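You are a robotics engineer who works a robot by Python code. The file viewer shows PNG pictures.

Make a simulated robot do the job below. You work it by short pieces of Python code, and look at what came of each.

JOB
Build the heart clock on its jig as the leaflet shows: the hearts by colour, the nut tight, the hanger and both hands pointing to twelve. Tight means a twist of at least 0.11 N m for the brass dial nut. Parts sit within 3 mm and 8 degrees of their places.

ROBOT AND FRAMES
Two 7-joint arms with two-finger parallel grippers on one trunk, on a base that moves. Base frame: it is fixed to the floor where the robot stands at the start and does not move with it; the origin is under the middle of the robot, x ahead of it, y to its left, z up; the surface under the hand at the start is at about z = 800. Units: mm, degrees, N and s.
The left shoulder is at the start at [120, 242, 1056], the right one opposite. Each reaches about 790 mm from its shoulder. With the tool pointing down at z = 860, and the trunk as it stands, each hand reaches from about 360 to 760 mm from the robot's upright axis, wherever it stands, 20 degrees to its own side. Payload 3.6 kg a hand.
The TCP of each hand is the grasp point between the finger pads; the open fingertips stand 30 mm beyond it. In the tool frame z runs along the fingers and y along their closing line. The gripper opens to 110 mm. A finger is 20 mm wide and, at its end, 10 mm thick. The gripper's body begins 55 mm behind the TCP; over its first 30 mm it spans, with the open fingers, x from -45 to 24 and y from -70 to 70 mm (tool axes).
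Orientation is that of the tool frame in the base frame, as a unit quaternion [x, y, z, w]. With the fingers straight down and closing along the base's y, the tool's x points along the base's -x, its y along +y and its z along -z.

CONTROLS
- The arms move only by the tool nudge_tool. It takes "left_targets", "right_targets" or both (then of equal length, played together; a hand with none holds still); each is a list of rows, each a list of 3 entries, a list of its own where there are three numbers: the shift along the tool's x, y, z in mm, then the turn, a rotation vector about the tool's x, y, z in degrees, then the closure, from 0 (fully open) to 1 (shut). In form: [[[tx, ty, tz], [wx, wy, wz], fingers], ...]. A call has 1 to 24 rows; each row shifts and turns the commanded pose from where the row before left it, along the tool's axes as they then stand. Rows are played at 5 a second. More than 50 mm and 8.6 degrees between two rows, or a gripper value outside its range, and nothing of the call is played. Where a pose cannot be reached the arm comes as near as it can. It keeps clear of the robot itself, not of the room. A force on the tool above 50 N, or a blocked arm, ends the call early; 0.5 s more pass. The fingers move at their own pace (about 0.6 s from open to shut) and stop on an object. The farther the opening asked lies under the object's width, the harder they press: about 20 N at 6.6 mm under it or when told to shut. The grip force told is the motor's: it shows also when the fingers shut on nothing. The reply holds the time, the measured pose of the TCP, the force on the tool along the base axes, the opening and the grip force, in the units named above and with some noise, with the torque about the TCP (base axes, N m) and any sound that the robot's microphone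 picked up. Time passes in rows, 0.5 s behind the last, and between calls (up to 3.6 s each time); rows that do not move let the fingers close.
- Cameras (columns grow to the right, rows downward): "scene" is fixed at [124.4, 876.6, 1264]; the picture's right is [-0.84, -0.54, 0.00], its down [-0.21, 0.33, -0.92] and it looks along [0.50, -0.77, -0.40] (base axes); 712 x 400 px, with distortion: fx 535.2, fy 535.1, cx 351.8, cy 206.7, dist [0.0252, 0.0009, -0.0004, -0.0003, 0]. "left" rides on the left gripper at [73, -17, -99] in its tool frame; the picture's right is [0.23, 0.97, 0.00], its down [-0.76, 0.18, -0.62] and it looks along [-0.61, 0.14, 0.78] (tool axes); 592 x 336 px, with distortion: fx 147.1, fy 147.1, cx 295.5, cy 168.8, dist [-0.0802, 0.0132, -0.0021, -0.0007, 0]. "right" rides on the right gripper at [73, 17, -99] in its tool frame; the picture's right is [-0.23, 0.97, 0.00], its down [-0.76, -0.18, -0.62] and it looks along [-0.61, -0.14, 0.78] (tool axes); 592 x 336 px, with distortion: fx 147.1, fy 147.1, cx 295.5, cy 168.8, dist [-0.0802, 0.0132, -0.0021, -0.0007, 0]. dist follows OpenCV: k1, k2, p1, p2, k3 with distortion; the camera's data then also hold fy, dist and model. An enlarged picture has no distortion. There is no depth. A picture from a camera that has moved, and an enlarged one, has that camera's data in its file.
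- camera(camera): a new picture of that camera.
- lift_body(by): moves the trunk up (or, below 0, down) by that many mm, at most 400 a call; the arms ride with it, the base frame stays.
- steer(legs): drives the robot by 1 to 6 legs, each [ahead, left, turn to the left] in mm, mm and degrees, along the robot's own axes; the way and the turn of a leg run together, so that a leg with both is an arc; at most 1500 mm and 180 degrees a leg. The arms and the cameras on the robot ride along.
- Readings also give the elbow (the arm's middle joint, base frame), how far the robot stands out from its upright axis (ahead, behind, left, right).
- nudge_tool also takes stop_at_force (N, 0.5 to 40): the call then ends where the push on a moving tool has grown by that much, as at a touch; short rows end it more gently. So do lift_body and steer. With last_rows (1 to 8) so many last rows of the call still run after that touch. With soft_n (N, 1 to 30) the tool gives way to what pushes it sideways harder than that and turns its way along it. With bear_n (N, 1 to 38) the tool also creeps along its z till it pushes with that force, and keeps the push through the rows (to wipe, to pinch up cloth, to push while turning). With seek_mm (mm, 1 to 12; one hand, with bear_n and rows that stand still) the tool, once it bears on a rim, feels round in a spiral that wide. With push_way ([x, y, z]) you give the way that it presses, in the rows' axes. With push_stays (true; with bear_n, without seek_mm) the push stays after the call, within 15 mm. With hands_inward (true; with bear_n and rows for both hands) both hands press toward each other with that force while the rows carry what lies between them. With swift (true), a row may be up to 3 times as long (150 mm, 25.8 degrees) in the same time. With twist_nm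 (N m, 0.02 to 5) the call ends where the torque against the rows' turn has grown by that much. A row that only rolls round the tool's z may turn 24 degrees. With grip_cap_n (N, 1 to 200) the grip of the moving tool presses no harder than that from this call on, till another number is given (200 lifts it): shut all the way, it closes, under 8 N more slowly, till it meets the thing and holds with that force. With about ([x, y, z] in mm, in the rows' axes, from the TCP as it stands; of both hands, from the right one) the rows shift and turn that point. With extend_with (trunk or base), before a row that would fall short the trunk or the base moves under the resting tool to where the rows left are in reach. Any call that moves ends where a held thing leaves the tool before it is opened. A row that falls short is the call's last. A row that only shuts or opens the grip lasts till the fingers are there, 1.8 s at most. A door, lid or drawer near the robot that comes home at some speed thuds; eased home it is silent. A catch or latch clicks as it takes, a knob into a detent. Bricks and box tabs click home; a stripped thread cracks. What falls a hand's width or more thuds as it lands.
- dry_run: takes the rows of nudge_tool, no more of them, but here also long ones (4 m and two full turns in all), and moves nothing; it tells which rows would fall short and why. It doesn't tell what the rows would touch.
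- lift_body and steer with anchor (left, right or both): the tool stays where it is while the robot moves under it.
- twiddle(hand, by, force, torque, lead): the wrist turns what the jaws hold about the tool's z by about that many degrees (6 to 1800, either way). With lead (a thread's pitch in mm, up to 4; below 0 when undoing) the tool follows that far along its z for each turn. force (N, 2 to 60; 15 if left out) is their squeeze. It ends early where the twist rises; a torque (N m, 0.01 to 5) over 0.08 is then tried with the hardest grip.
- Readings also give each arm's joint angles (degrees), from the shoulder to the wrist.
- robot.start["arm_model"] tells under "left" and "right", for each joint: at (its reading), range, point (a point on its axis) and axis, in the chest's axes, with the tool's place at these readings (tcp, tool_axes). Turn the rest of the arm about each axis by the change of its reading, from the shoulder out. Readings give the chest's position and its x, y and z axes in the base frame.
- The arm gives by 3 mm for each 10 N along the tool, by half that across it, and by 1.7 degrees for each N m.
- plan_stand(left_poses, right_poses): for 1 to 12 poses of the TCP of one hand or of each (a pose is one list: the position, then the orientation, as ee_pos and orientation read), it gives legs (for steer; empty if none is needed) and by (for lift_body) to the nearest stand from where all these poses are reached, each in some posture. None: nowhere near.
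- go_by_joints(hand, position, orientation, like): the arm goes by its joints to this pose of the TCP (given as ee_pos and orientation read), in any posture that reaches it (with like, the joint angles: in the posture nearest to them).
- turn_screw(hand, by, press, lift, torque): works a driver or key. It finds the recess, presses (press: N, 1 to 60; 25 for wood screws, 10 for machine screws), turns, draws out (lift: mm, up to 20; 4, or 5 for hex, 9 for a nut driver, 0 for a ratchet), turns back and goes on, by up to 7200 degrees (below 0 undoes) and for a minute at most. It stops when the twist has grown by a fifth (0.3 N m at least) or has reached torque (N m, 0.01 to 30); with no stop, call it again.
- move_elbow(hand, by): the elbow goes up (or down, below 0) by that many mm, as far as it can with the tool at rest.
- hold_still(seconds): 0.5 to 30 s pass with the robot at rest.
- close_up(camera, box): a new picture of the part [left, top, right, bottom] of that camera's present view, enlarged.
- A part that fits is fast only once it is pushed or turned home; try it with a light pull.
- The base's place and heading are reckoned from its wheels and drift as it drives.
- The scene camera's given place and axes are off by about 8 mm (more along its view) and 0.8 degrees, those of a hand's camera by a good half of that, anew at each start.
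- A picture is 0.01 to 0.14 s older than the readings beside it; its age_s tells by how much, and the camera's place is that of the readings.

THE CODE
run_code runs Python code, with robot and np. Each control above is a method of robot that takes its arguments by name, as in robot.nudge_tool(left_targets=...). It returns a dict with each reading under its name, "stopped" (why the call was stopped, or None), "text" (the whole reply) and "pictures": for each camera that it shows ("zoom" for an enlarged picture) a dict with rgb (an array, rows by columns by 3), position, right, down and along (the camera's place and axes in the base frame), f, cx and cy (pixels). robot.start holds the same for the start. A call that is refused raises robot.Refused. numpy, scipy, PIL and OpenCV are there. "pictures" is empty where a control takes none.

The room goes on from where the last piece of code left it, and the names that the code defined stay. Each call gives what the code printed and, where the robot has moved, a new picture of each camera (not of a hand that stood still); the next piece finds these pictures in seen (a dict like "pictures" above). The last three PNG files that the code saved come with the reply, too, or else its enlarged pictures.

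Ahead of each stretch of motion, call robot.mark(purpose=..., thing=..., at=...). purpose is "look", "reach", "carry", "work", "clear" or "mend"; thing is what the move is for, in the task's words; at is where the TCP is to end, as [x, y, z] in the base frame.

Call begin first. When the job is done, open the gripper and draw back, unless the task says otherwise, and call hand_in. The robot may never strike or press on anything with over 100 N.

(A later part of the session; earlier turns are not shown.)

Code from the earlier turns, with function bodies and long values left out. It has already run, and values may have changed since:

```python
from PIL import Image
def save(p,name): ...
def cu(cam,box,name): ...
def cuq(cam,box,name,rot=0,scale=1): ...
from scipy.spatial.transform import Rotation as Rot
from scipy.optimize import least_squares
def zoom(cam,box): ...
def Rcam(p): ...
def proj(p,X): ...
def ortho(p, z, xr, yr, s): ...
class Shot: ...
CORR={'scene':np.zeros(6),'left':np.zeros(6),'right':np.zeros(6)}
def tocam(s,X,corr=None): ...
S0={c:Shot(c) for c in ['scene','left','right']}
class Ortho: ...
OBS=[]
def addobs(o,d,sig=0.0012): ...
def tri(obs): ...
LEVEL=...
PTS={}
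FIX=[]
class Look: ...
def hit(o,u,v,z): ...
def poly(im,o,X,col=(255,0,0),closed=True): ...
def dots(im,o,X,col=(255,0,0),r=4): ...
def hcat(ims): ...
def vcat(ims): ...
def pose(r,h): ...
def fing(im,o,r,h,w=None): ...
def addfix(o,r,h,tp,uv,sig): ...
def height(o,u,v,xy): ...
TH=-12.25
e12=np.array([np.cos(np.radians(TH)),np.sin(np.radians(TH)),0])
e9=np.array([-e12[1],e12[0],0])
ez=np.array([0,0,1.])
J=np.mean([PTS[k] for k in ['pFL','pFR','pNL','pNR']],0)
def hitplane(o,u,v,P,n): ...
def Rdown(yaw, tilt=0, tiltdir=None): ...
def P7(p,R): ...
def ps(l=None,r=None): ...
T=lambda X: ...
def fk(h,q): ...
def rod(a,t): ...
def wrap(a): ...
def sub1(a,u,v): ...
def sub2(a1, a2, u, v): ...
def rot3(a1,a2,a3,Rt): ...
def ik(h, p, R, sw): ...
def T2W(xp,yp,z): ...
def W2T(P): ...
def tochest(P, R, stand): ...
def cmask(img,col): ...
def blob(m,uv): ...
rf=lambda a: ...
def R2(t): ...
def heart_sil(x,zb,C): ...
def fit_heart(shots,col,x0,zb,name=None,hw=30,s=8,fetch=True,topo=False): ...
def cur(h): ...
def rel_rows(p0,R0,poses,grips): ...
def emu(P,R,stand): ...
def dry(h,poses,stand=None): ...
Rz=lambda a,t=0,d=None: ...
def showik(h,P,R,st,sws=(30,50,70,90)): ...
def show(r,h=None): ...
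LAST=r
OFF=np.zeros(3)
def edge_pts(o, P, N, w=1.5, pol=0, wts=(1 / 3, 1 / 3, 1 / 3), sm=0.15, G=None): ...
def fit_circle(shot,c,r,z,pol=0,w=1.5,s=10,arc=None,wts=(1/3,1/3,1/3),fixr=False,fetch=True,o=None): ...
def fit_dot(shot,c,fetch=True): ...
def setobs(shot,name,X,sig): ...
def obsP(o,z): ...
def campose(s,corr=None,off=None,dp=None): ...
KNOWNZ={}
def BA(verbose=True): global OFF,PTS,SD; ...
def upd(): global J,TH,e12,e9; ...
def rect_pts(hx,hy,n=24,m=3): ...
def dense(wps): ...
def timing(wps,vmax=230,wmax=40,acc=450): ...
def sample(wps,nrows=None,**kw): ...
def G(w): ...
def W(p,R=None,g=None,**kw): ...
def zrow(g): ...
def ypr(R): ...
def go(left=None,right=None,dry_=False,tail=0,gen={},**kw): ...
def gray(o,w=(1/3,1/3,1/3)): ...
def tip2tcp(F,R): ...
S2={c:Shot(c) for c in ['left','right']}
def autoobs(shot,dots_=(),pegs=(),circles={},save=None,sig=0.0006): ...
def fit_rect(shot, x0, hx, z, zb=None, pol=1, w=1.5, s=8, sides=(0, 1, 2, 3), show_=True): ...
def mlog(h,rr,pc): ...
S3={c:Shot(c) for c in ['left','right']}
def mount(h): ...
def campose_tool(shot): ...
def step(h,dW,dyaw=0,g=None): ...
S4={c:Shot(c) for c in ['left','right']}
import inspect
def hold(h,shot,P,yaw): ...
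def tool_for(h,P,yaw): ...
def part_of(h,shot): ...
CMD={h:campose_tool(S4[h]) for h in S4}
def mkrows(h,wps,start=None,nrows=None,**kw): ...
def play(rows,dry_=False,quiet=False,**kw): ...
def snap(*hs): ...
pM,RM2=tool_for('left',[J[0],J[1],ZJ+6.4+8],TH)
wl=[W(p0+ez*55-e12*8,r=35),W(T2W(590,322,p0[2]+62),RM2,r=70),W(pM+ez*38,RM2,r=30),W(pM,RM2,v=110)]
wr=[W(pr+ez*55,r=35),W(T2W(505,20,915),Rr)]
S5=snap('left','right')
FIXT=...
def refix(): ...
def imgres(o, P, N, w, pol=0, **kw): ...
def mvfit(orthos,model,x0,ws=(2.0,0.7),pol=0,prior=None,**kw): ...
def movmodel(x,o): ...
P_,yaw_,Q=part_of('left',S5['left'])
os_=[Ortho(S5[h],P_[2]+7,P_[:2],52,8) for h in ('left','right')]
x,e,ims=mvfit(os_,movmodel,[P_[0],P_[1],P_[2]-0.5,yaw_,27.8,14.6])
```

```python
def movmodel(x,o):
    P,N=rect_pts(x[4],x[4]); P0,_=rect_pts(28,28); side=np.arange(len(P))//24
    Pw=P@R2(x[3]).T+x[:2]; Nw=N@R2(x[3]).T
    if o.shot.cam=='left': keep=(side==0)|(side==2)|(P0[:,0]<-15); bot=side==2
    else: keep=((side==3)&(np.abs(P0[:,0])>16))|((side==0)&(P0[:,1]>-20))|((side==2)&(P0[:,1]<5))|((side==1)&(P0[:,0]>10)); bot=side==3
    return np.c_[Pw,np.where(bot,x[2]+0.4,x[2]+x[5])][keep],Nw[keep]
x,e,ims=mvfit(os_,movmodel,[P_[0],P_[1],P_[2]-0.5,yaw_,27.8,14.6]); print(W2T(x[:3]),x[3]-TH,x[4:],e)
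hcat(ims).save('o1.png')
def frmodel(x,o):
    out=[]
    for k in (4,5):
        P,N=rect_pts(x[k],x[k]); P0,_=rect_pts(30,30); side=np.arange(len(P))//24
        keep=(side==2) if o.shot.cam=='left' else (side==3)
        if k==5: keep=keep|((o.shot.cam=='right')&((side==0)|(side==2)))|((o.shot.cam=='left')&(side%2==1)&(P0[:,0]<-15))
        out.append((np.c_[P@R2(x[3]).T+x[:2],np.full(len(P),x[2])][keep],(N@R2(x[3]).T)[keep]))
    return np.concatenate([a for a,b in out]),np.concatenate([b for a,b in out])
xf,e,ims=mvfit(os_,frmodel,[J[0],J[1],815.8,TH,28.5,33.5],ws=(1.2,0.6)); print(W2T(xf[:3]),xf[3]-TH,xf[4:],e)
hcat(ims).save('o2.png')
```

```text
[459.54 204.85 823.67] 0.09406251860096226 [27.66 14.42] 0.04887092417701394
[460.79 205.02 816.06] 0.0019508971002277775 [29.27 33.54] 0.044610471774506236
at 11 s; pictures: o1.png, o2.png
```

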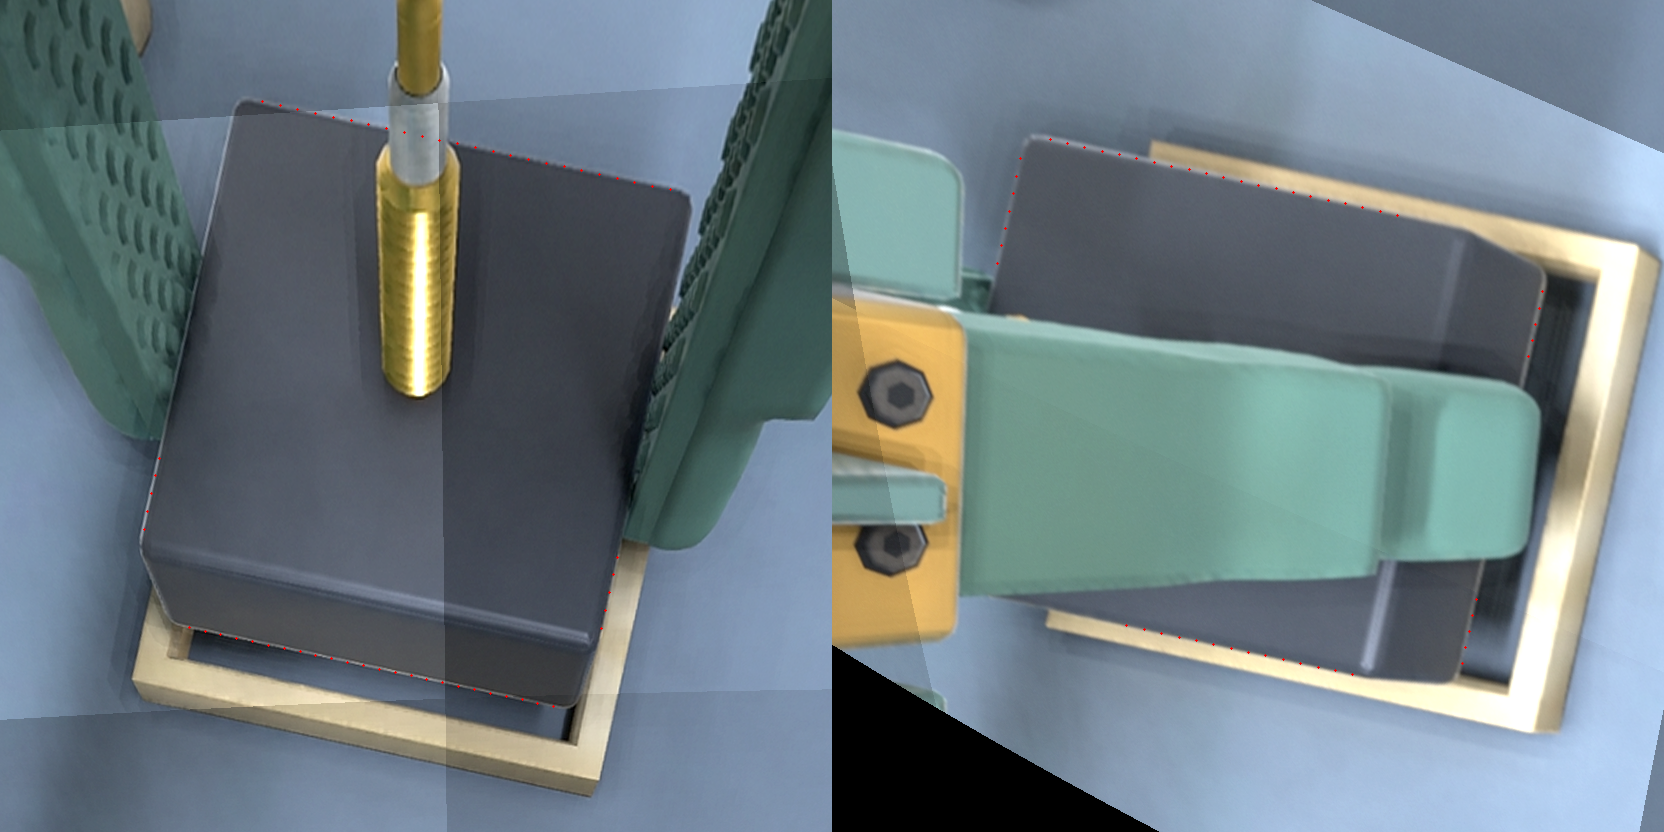

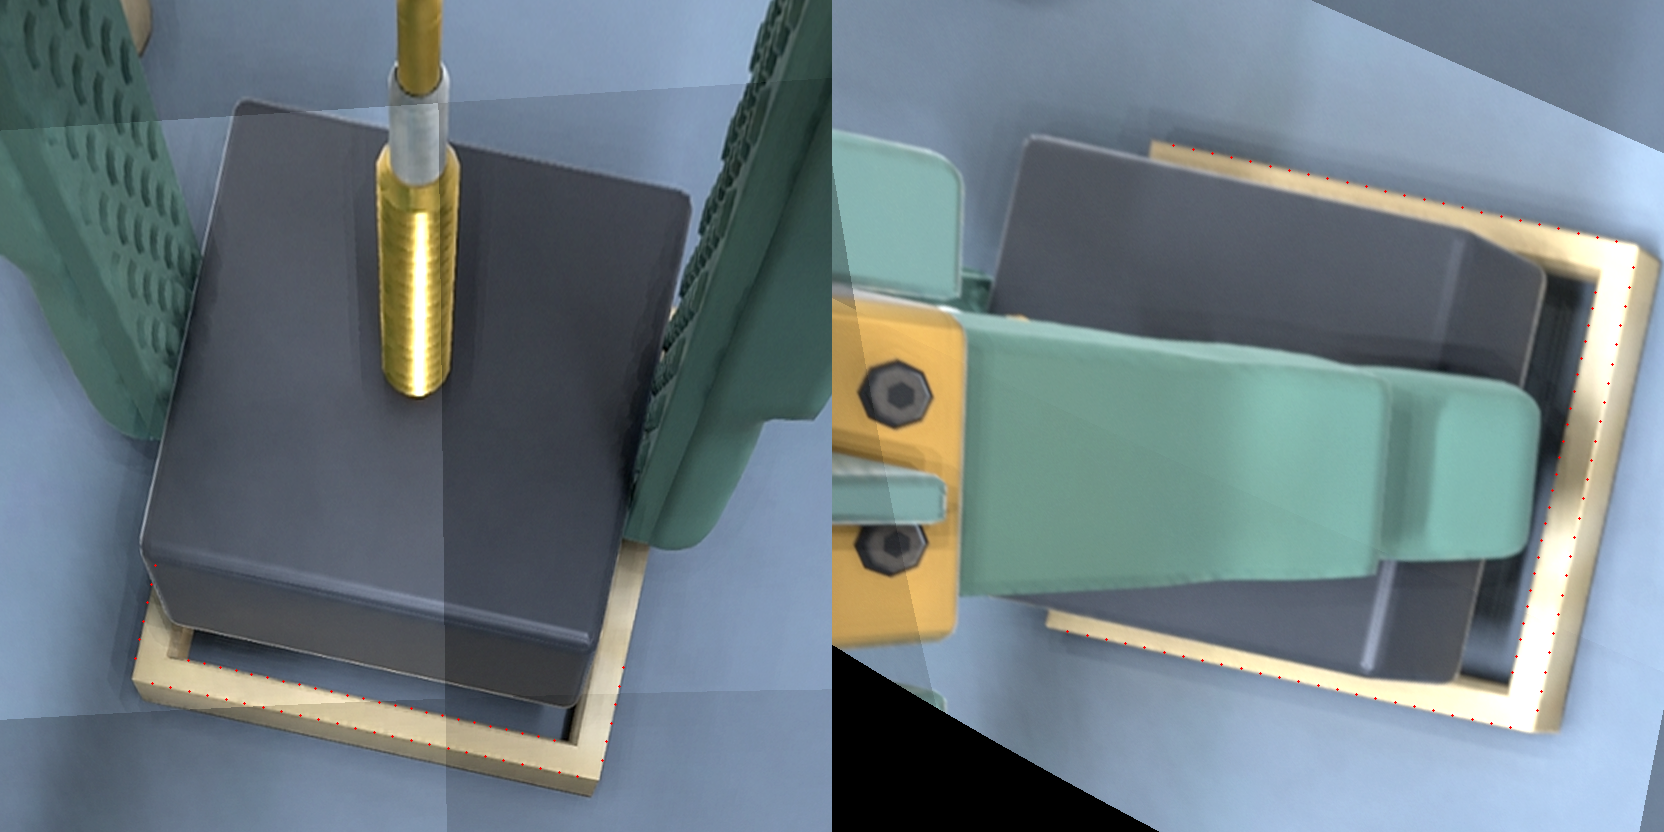

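```python
ZJ=809.5; ZT=799.0
def rel(h,dW,**kw): return W(CMD[h][0]+np.array(dW,float),kw.pop('R',None),kw.pop('g',None),**kw)
d=e12*1.15+e9*0.0
robot.mark(purpose='carry',thing='clock movement',at=(CMD['left'][0]+d-ez*14.2).tolist())
r=go([rel('left',d-ez*3,r=2),rel('left',d-ez*16.2,v=14)],stop_at_force=5)
S6=snap('left','right')
P_,yaw_,Q=part_of('left',S6['left']); print(W2T(P_),yaw_)
os_=[Ortho(S6[h],P_[2]+7,P_[:2],52,8) for h in ('left','right')]; hcat([o.pil(None,1.3,0.85) for o in os_]).save('o1.png')
```

```text
[6 rows] t=12.4 stopped=stopped in row 5 (left hand): the force on the tool changed by as much as was asked; the commanded pose now lies on the row's line, as far along as the tool got {"left joints allow a turn about the tool's z of": [350.0, -60.0], 'stopped in row 5 (left hand)': "the force on the tool changed by as much as was asked; the commanded pose now lies on the row's line, as far along as the tool got"}
   left T [455.74 203.91 856.2 ] ypr [ 0.11  9.95 -0.32] F [0.0, 0.3, -0.1] M [-0.01, 0.0, -0.01] w 55.2 gf 20.0 q [121, -7, -101, 109, 117, -92, 142]
snap left T [454.69 203.9  855.99] [ 0.04 10.   -0.22] minus cmd [-1.05 -0.01 -0.21] [ 0.09 -0.07 -0.05] age 0.129
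snap right T [504.26  19.66 914.29] [-0.27 -9.97  0.07] minus cmd [-0.78  0.81 -0.71] [-0.05 -0.12  0.09] age 0.128
[460.28 203.94 816.43] -12.261704460927039
at 12 s; pictures: scene, left, o1.png
```

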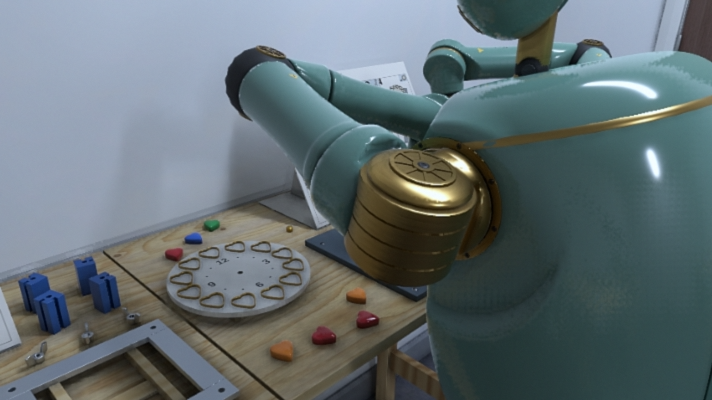

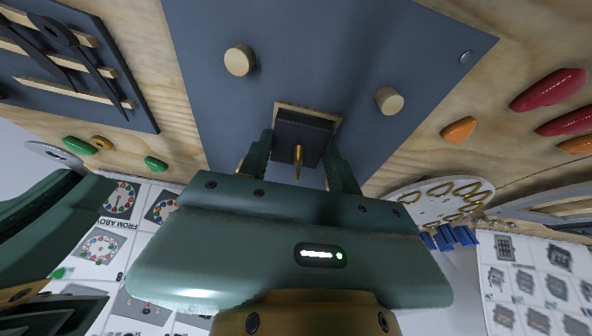

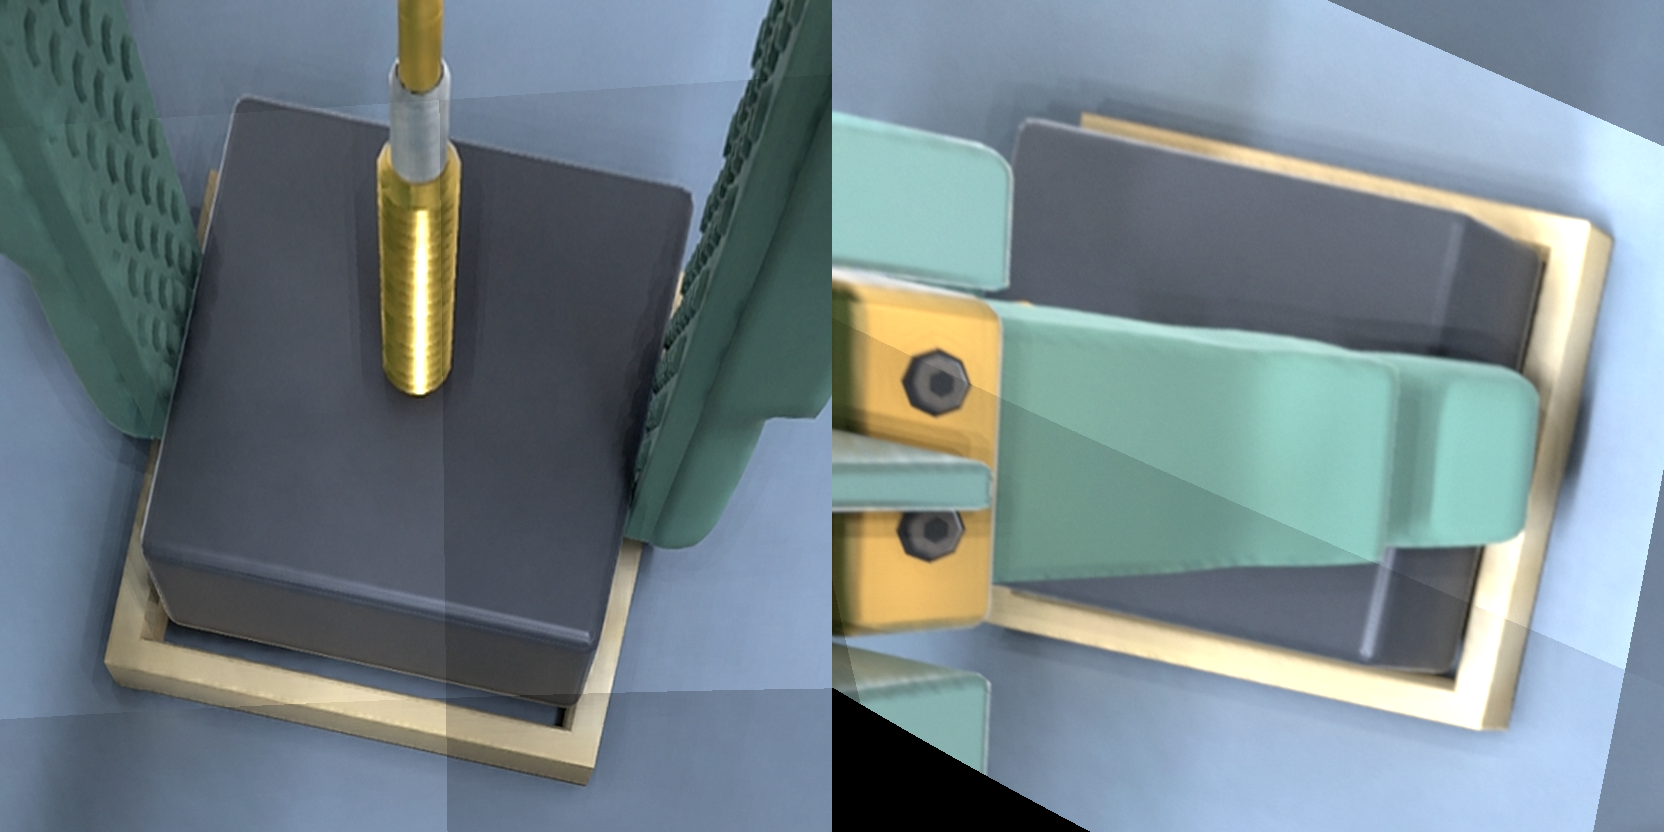

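```python
x,e,ims=mvfit(os_,movmodel,[P_[0],P_[1],P_[2]-0.5,yaw_,27.7,14.5],ws=(1.2,0.6)); print(W2T(x[:3]),x[3]-TH,x[4:],e)
xf,e,ims2=mvfit(os_,frmodel,[J[0],J[1],815.8,TH,29.2,33.5],ws=(1.2,0.6)); print(W2T(xf[:3]),xf[3]-TH,xf[4:],e)
vcat([hcat(ims),hcat(ims2)]).resize((1248,1248)).save('o1.png')
print(LAST['text'])
```

```text
[460.31 203.96 815.62] 0.46551459042330734 [27.72 14.38] 0.037992831177572475
[460.87 204.71 817.1 ] -0.00214905367194973 [29.01 33.45] 0.0331795600114749
time_s: 12.4
left_ee_pos: [488.7, 102.2, 856.2]
left_orientation: [0.106, 0.991, -0.012, 0.086]
left_force: [0.0, 0.3, -0.1]
left_ft_torque: [-0.01, 0.0, -0.01]
left_grip_width: 55.2
left_grip_force: 20.0
left_joint angles: [120.8, -6.7, -101.4, 109.1, 117.4, -92.0, 142.3]
left_elbow: [591.4, 355.9, 1122.4]
right_ee_pos: [495.5, -88.3, 913.9]
right_orientation: [0.109, 0.99, 0.01, -0.087]
right_force: [0.4, 0.3, -0.2]
right_ft_torque: [-0.01, 0.03, 0.0]
right_grip_width: 11.1
right_grip_force: 20.2
right_joint angles: [124.1, 63.9, -100.6, 124.0, -111.0, 116.5, -158.3]
right_elbow: [313.4, -288.1, 1095.8]
left joints allow a turn about the tool's z of: [350.0, -60.0]
trunk travel left (down, up): [-172.0, 591.0]
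robot x, y, heading: [146.4, 263.6, -11.6]
stands out: [505.0, 319.0, 301.0, 577.0]
chest position: [244.0, 245.1, 1058.6]
chest axes: [[0.9384, -0.1944, -0.2856], [0.2029, 0.9792, 0.0001], [0.2796, -0.0581, 0.9584]]
stopped in row 5 (left hand): the force on the tool changed by as much as was asked; the commanded pose now lies on the row's line, as far along as the tool got
at 12 s; pictures: o1.png
```

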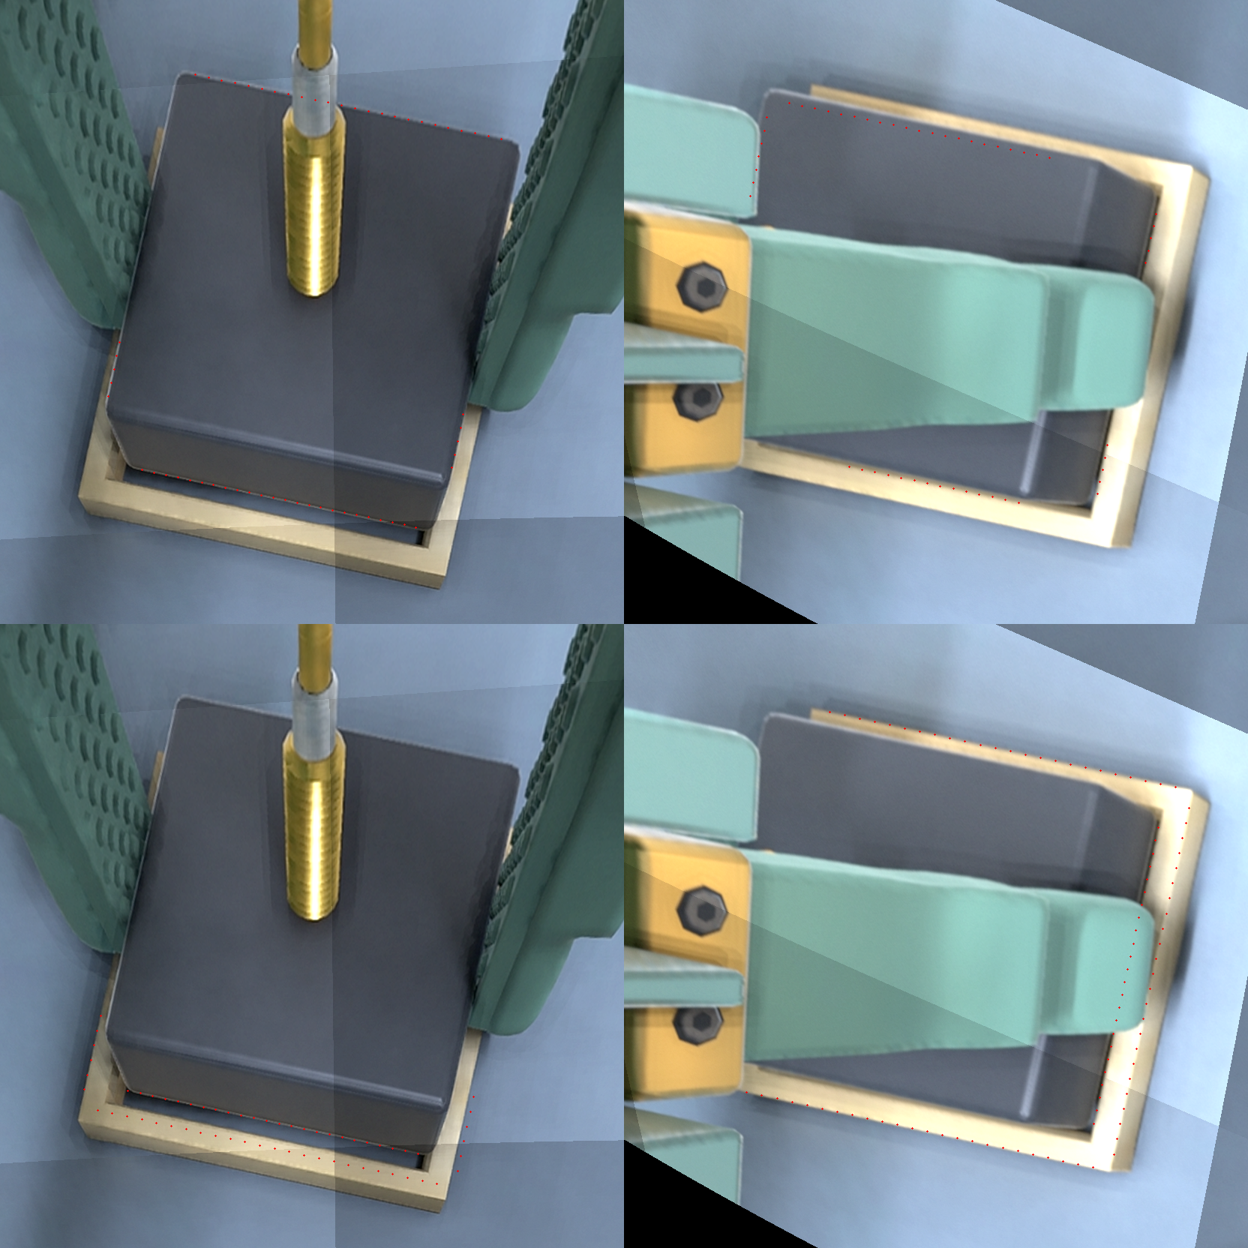

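```python
S7=snap('left','right'); print(S7['left'].pos,S6['left'].pos,seen['left']['position'])
ims=[]
for s in (S5['left'],S6['left'],S7['left'],S5['right'],S6['right'],S7['right']):
    for n in (['pNL','pNR'] if s.cam=='left' else ['pFL','pFR','pNR']):
        X,r_,e,im=fit_circle(s,PTS[n],8.9,PTS[n][2],pol=-1,s=6,w=4); print(s.cam,n,W2T(X-PTS[n]),round(r_,2),round(e,2)); ims.append(im)
vcat([hcat(ims[:6]),hcat(ims[6:])]).save('o1.png')
```

```text
snap left T [454.68 203.93 855.94] [ 0.05  9.99 -0.23] minus cmd [-1.06  0.02 -0.26] [ 0.08 -0.06 -0.04] age 0.129
snap right T [504.25  19.62 914.25] [-0.27 -9.98  0.06] minus cmd [-0.8   0.77 -0.75] [-0.05 -0.11  0.1 ] age 0.128
[397.4 105.1 940.9] [397.4 105.1 940.9] [397.4 105.1 940.9]
left pNL [ 0.   -0.01  0.  ] 8.81 0.05
left pNR [ 0.04 -0.02  0.  ] 8.77 0.04
left pNL [-1.65 -0.36  0.  ] 8.69 0.03
left pNR [-1.62  1.05  0.  ] 8.68 0.05
left pNL [-1.65 -0.36  0.  ] 8.69 0.03
left pNR [-1.62  1.05  0.  ] 8.68 0.05
right pFL [0.08 0.05 0.  ] 8.84 0.05
right pFR [0.07 0.04 0.  ] 8.83 0.05
right pNR [-0.09  0.09  0.  ] 8.83 0.04
right pFL [0.32 0.86 0.  ] 8.88 0.07
right pFR [0.35 0.57 0.  ] 8.85 0.04
right pNR [-0.07  0.55  0.  ] 8.84 0.04
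right pFL [0.31 0.87 0.  ] 8.87 0.07
right pFR [0.35 0.58 0.  ] 8.85 0.04
right pNR [-0.07  0.54  0.  ] 8.83 0.04
at 12 s; pictures: o1.png
```

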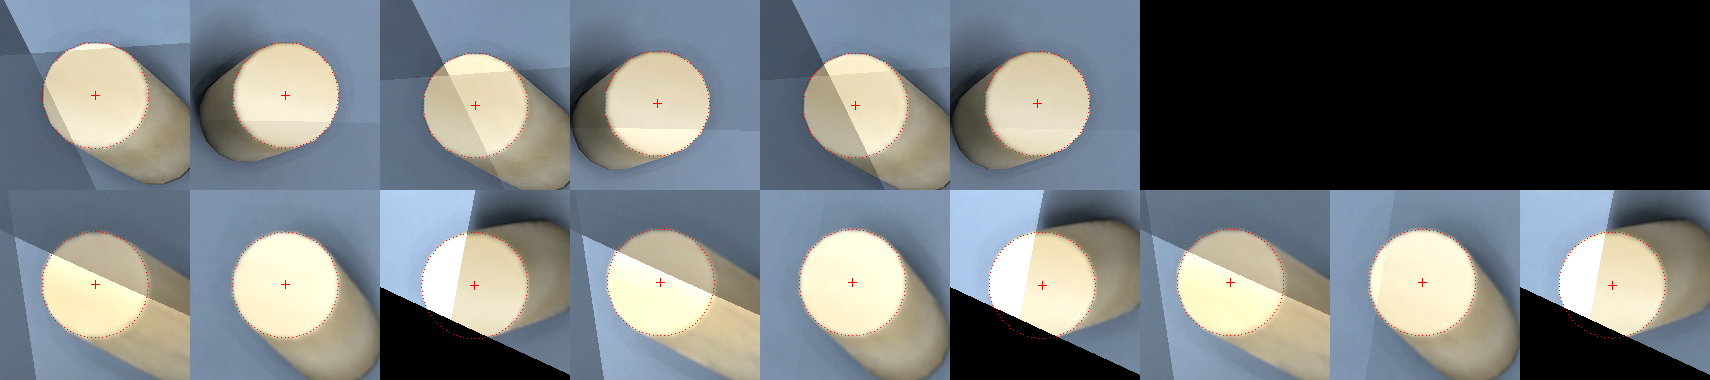

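```python
def still(t=0.6):
    global LAST
    LAST=robot.hold_still(seconds=t); print('still t',LAST['time_s'],{h:(W2T(cur(h)[0]),LAST[h+'_force']) for h in ('left','right')},LAST['chest position']); return LAST
still(1.0)
S7=snap('left','right')
for s in (S7['left'],S7['right']):
    for n in (['pNL','pNR'] if s.cam=='left' else ['pFL','pFR','pNR']):
        X,r_,e,im=fit_circle(s,PTS[n],8.9,PTS[n][2],pol=-1,s=6,w=4); print(s.cam,n,W2T(X-PTS[n]),round(r_,2),round(e,2))
P_,yaw_,Q=part_of('left',S7['left']); print(W2T(P_),yaw_)
os_=[Ortho(S7[h],P_[2]+7,P_[:2],52,8) for h in ('left','right')]
x,e,ims=mvfit(os_,movmodel,[P_[0],P_[1],P_[2]-0.5,yaw_,27.7,14.5],ws=(2,0.6)); print(W2T(x[:3]),x[3]-TH,x[4:],e)
xf,e,ims2=mvfit(os_,frmodel,[J[0],J[1],815.8,TH,29.2,33.5],ws=(1.5,0.6)); print(W2T(xf[:3]),xf[3]-TH,xf[4:],e)
vcat([hcat(ims),hcat(ims2)]).resize((1248,1248)).save('o1.png')
```

```text
still t 13.4 {'left': (array([455.74, 203.91, 856.2 ]), [0.9, 0.4, -0.1]), 'right': (array([503.04,  19.24, 913.9 ]), [0.2, 0.7, 0.0])} [244.0, 245.0, 1058.6]
snap left T [454.61 204.07 855.86] [ 0.06  9.95 -0.22] minus cmd [-1.13  0.17 -0.34] [ 0.1  -0.02 -0.03] age 0.128
snap right T [504.28  19.52 914.23] [-0.27 -9.99  0.06] minus cmd [-0.76  0.67 -0.77] [-0.05 -0.1   0.1 ] age 0.127
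left pNL [-1.63 -0.31  0.  ] 8.7 0.04
left pNR [-1.56  1.08  0.  ] 8.67 0.04
right pFL [0.24 0.7  0.  ] 8.86 0.06
right pFR [0.24 0.4  0.  ] 8.85 0.04
right pNR [-0.18  0.39  0.  ] 8.85 0.04
[460.19 204.1  816.32] -12.242142559865012
[460.9  204.67 815.75] 0.359519627578587 [28.5  12.82] 0.04518447984935234
[460.78 204.53 817.14] -0.027349004935896204 [29.03 33.45] 0.038455539059298854
at 13 s; pictures: scene, o1.png
```

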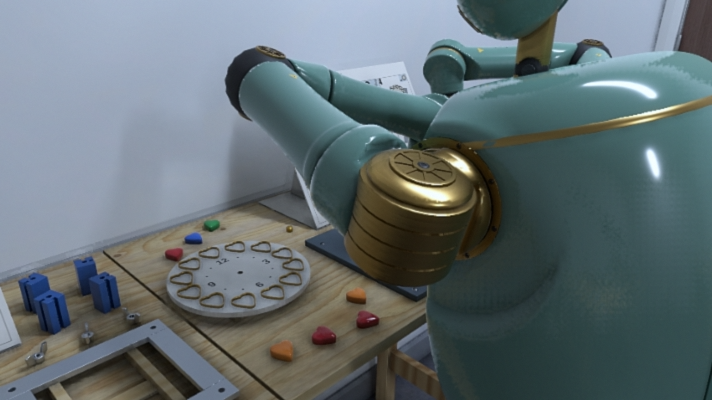

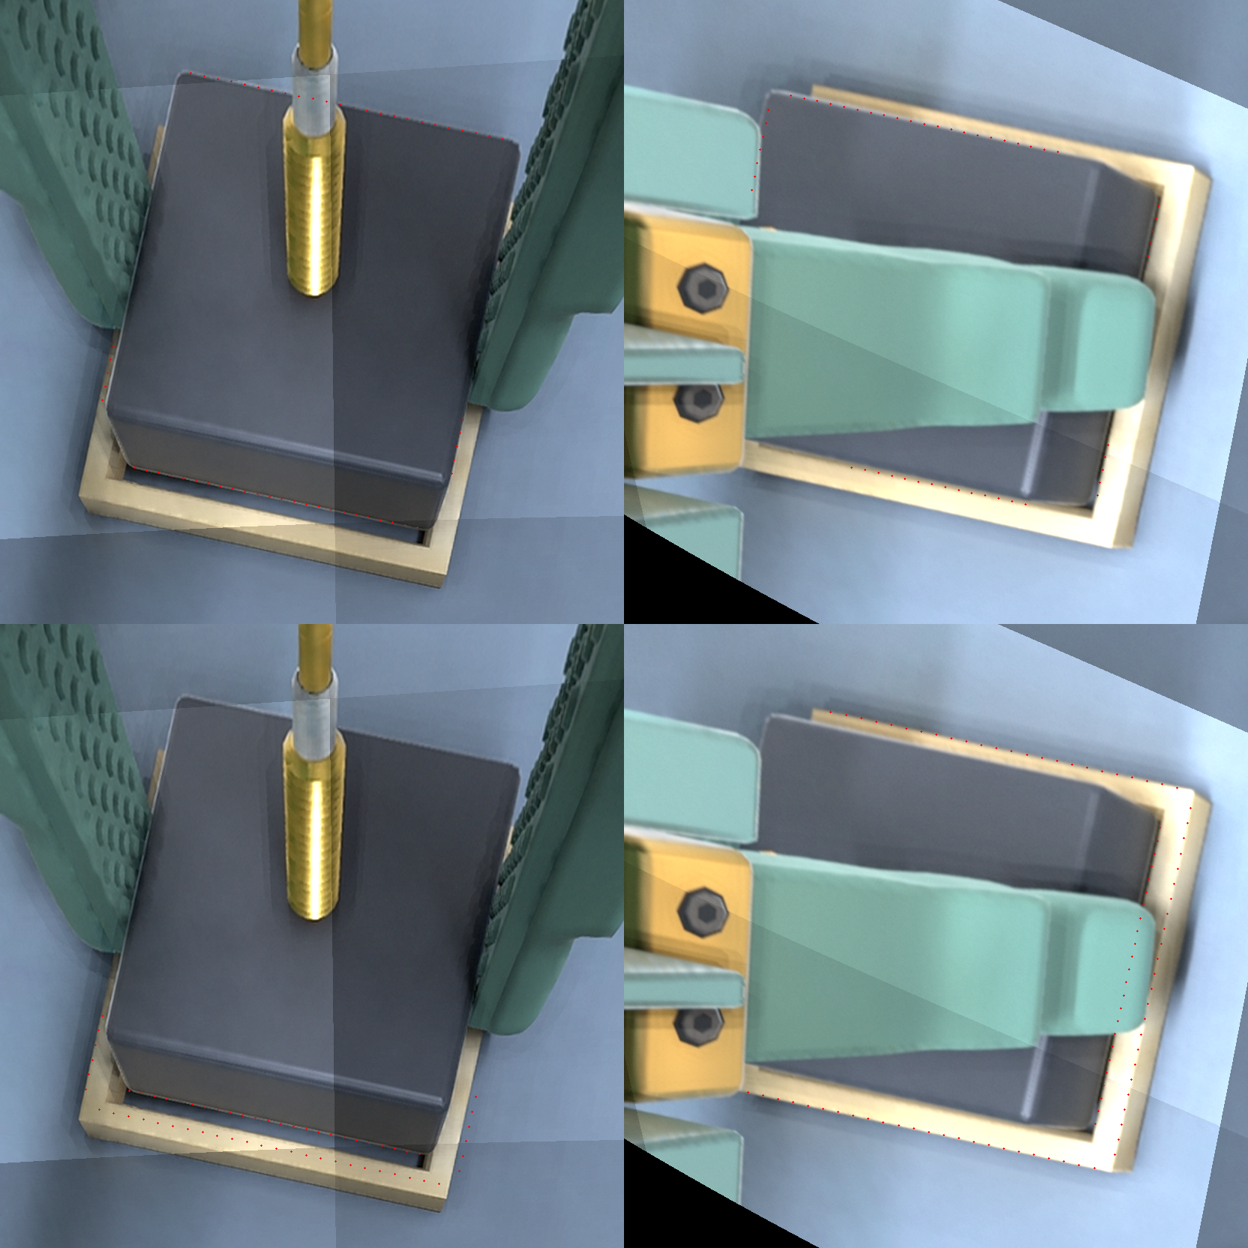

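```python
import re
src=inspect.getsource(BA) if False else None
def BA(verbose=True):
    global PTS,OFF,SD
    cnt={}
    for o in OBS: cnt[o[1]]=cnt.get(o[1],0)+1
    names=sorted(n for n in cnt if cnt[n]>=2)
    obs=[o for o in OBS if o[1] in names]; idx={n:i for i,n in enumerate(names)}
    X0=np.array([PTS[n] if n in PTS else tri([(o[0],o[2]) for o in obs if o[1]==n]) for n in names])
    cams=['scene','left','right']
    pri={'scene':np.array([8,8,16,.8,.8,.8]),'left':np.array([4,4,8,.45,.45,.45]),'right':np.array([4,4,8,.45,.45,.45])}
    shots=list({id(o[0]):o[0] for o in obs+FIX}.values()); si={id(s):i for i,s in enumerate(shots)}; ns=len(shots); k0=21+6*ns
    oi=np.array([si[id(o[0])] for o in obs]); pi=np.array([idx[o[1]] for o in obs]); Dn=np.array([o[2] for o in obs]); sg=np.array([o[3] for o in obs])
    dpri=np.array([[.6]*3+[.1]*3 if s.cam!='scene' else [.001]*6 for s in shots])
    def res(p,det=False):
        co={c:p[6*i:6*i+6] for i,c in enumerate(cams)}; off=p[18:21]; dp=p[21:k0].reshape(-1,6); X=p[k0:].reshape(-1,3)
        cp=[campose(s,co[s.cam],off,dp[i]) for i,s in enumerate(shots)]
        C=np.array([c[0] for c in cp]);R=np.array([c[1] for c in cp])
        q=np.einsum('nij,nj->ni',R[oi],X[pi]-C[oi]); r=list((q/np.linalg.norm(q,axis=1,keepdims=True)-Dn)/sg[:,None])
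        for s,P,d,sgm in FIX:
            C_,R_=campose(s,co[s.cam],np.zeros(3) if getattr(s,'grp',1)==0 else off,np.zeros(6)); q=R_@(P-C_); r.append((q/np.linalg.norm(q)-d)/sgm)
        if det: return np.linalg.norm(np.array(r),axis=1)
        for L in LEVEL:
            z=np.array([X[idx[n],2] for n in L if n in idx])
            if len(z)>1: r.append((z-z.mean())/0.1)
        for n,(z,s_) in KNOWNZ.items(): r.append([(X[idx[n],2]-z)/s_])
        for a,b,d,s_ in KNOWND: r.append([(np.linalg.norm(X[idx[a]]-X[idx[b]])-d)/s_])
        for c in cams: r.append(co[c]/pri[c])
        r.append(off/np.array([20,20,2])); r.append((dp/dpri).ravel())
        return np.concatenate(r)
    p0=np.concatenate([CORR[c] for c in cams]+[OFF]+[getattr(s,'dp',np.zeros(6)) for s in shots]+[X0.ravel()])
    sol=least_squares(res,p0,loss='soft_l1',f_scale=2.0,x_scale='jac')
    for i,c in enumerate(cams): CORR[c]=sol.x[6*i:6*i+6].copy()
    OFF=sol.x[18:21].copy()
    for i,s in enumerate(shots): s.dp=sol.x[21+6*i:27+6*i].copy()
    PTS.update({n:sol.x[k0:].reshape(-1,3)[idx[n]] for n in names})
    e=res(sol.x,True); sd=np.sqrt(np.diag(np.linalg.inv(sol.jac.T@sol.jac))); SD={n:sd[k0:].reshape(-1,3)[idx[n]] for n in names}
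    if verbose:
        print('rms',round(np.sqrt((e**2).mean()),2),[((obs+FIX)[i][0].cam,str((obs+FIX)[i][1]),float(round(e[i],1))) for i in np.argsort(-e)[:6]])
        for i,c in enumerate(cams): print(c,CORR[c],'+-',sd[6*i:6*i+6])
        print('off',OFF,sd[18:21])
        for s in shots: print('  dp',s.cam,s.dp)
KNOWND=[]
def raw_tool(shot):
    m,Rm=mount(shot.cam); R=shot.R.T@Rm; return shot.pos-R@m,R
def campose_tool(shot):
    m,Rm=mount(shot.cam); dp=getattr(shot,'dp',np.zeros(6))
    Rc=Rot.from_rotvec(np.radians(dp[3:])).as_matrix().T@shot.R; R=Rc.T@Rm; return shot.pos+shot.R.T@dp[:3]-R@m,R
def refix():
    for i,(s,hs,tp) in enumerate(FIXT):
        p,R=raw_tool(hs); FIX[i]=(s,p+R@np.array(tp,float),FIX[i][2],FIX[i][3] if s.cam!='scene' else 0.0012)
refix()
for s in (S7['left'],S7['right']):
    for n in (['pNL','pNR'] if s.cam=='left' else ['pFL','pFR','pNR']):
        X,r_,e,im=fit_circle(s,PTS[n],8.9,PTS[n][2],pol=-1,s=8,w=3); setobs(s,n,X,0.0008)
autoobs(S7['right'],circles=dict(bw=(11,-1)))
autoobs(S2['right'],pegs=['pFR','pNR'],circles=dict(hb=(12,-1),hs=(9,-1),hh=(7,1),bw=(11,-1))); autoobs(S2['left'],['d11','d1'])
OBS[:]=[o for o in OBS if not(o[0] is S4['right'] and o[1]=='pFR')]
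BA(); upd()
for S in (S5,S7):
    for h in S: p,R=campose_tool(S[h]); print(h,W2T(p),ypr(R))
Image.new('RGB',(8,8)).save('o1.png')
```

```text
bw [ 0.12 -0.24  0.  ] 11.12 0.04
pFR [0.1  1.64 0.  ] 8.91 0.07
pNR [-0.24  1.8   0.  ] 8.92 0.05
hb [-0.    0.99  0.  ] 11.9 0.02
hs [0.17 1.03 0.  ] 9.12 0.02
hh [-0.08  1.07  0.  ] 7.07 0.02
bw [0.15 0.94 0.  ] 11.05 0.02
d11 [-0.92  0.65  0.  ] 1.54 5.6
d1 [-0.8   0.83  0.  ] 1.56 5.2
rms 0.5 [('scene', 'fFL', 1.7), ('left', 'fFL', 1.6), ('right', 'jNR', 1.6), ('right', '[ 404.37 -259.13 1076.83]', 1.3), ('right', '[ 424.19 -149.3  1076.78]', 1.2), ('right', 'jNR', 1.2)]
scene [ 2.67 15.65 -0.08  0.18  0.39 -0.62] +- [1.85 1.42 1.59 0.09 0.11 0.07]
left [-3.01  3.32 -6.33  0.03 -0.25 -0.12] +- [0.43 0.43 0.5  0.13 0.12 0.09]
right [ 2.07  0.13  0.32 -0.04  0.01  0.38] +- [0.36 0.39 0.52 0.11 0.09 0.09]
off [-1.43 -0.05  0.1 ] [0.57 0.63 0.08]
  dp scene [-0.  0.  0. -0. -0.  0.]
  dp left [-0.46  0.24 -0.22 -0.04  0.   -0.03]
  dp right [ 0.21 -0.13 -0.07  0.02 -0.03 -0.02]
  dp left [-0.01  0.   -0.11  0.03 -0.02 -0.04]
  dp right [-0.38  0.62 -1.49 -0.03  0.05  0.02]
  dp left [-0.25 -0.28  0.31  0.01 -0.05  0.02]
  dp left [ 0.28 -0.75 -0.14  0.04  0.01  0.  ]
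  dp right [ 0.12 -0.36 -0.16  0.03  0.01 -0.  ]
  dp right [ 0.47  0.16  0.16 -0.02  0.04 -0.01]
  dp right [ 0.65  0.11 -0.02 -0.01  0.05 -0.01]
  dp left [-0.63  0.83 -0.21 -0.03 -0.03 -0.01]
  dp right [ 0.14 -0.29  0.05  0.02  0.   -0.  ]
  dp right [-0.29  0.16  0.66 -0.03 -0.06  0.05]
J [493.45 102.39 830.06] [460.57 204.56 830.06] TH -12.225509955699586
left [454.03 204.61 863.12] [ 0.    9.73 -0.19]
right [503.99  19.19 914.15] [ -0.33 -10.02   0.08]
left [455.36 203.02 856.65] [-0.02  9.98 -0.24]
right [504.07  19.13 914.02] [ -0.33 -10.01   0.07]
at 13 s; pictures: o1.png
```

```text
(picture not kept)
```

```python
P_,yaw_,Q=part_of('left',S7['left']); print(W2T(P_),yaw_)
os_=[Ortho(S7[h],P_[2]+7,P_[:2],52,8) for h in ('left','right')]
x,e,ims=mvfit(os_,movmodel,[P_[0],P_[1],P_[2]-0.5,yaw_,27.7,14.5],ws=(2,0.6)); print(W2T(x[:3]),x[3]-TH,x[4:],e)
xf,e,ims2=mvfit(os_,frmodel,[J[0],J[1],815.5,TH,29.2,33.5],ws=(1.2,0.6)); print(W2T(xf[:3]),xf[3]-TH,xf[4:],e)
vcat([hcat(ims),hcat(ims2)]).resize((1248,1248)).save('o1.png')
```

```text
[461.03 203.01 817.15] -12.255492299033477
[460.56 202.52 818.18] 0.39415710669390336 [28.04 12.78] 0.02690022869248261
[460.65 204.66 815.47] -0.009206671222298013 [29.31 33.55] 0.03847688863741386
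at 13 s; pictures: o1.png
```

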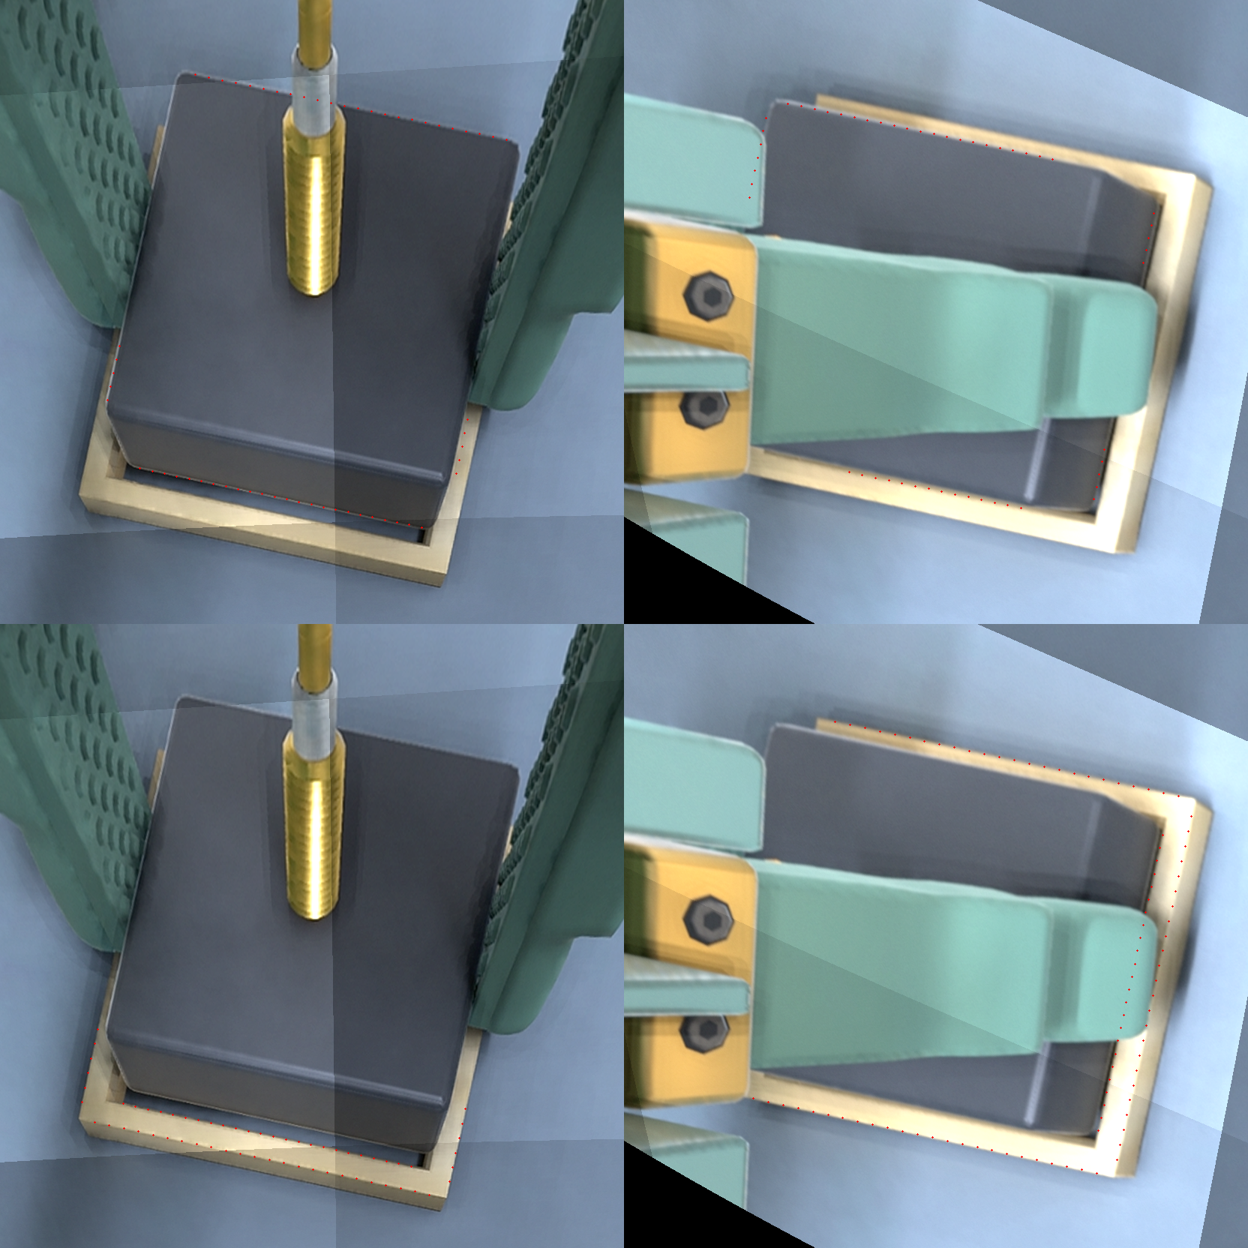

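```python
P5,y5,_=part_of('left',S5['left'])
o5=[Ortho(S5[h],P5[2]+7,P5[:2],52,8) for h in ('left','right')]
x,e,ims=mvfit(o5,movmodel,[P5[0],P5[1],P5[2]-0.5,y5,27.7,14.5],ws=(1.5,0.6)); print(W2T(x[:3]),x[3]-TH,x[4:],e)
hold('left',S5['left'],x[:3],x[3])
P_,yaw_,Q=part_of('left',S7['left']); d=np.r_[xf[:2]-P_[:2],0]; print(W2T(P_),W2T(d))
ZJ=809.0; ZT=798.6
CMD['left']=campose_tool(S7['left'])
robot.mark(purpose='carry',thing='clock movement',at=(CMD['left'][0]+d-ez*7.5).tolist())
r=play({'left':[step('left',d),step('left',-ez*1.0)]+[step('left',-ez*2.2)]*4},stop_at_force=6)
S8=snap('left')
Ortho(S8['left'],816,J[:2],(75,85),6).pil(None,1.3,0.85).save('o1.png')
```

```text
[459.39 204.46 823.1 ] 0.13168754495182178 [27.68 14.28] 0.04711532280302
held left [ 1.49 -0.01 40.35]
[460.89 202.83 816.66] [-0.24  1.82  0.  ]
[6 rows] t=15.3 stopped=stopped in row 6 (left hand): the force on the tool changed by as much as was asked; the commanded pose now lies on the row's line, as far along as the tool got {"left joints allow a turn about the tool's z of": [350.0, -60.0], 'stopped in row 6 (left hand)': "the force on the tool changed by as much as was asked; the commanded pose now lies on the row's line, as far along as the tool got"}
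   left T [455.08 205.63 851.1 ] ypr [ 0.05  9.85 -0.45] F [0.0, -1.6, -0.8] M [-0.07, -0.01, 0.01] w 55.2 gf 20.2 q [120, -6, -102, 110, 116, -91, 142]
snap left T [454.92 204.87 852.24] [ 0.03  9.84 -0.39] minus cmd [-0.16 -0.76  1.14] [ 0.06 -0.   -0.01] age 0.122
at 15 s; pictures: scene, left, o1.png
```

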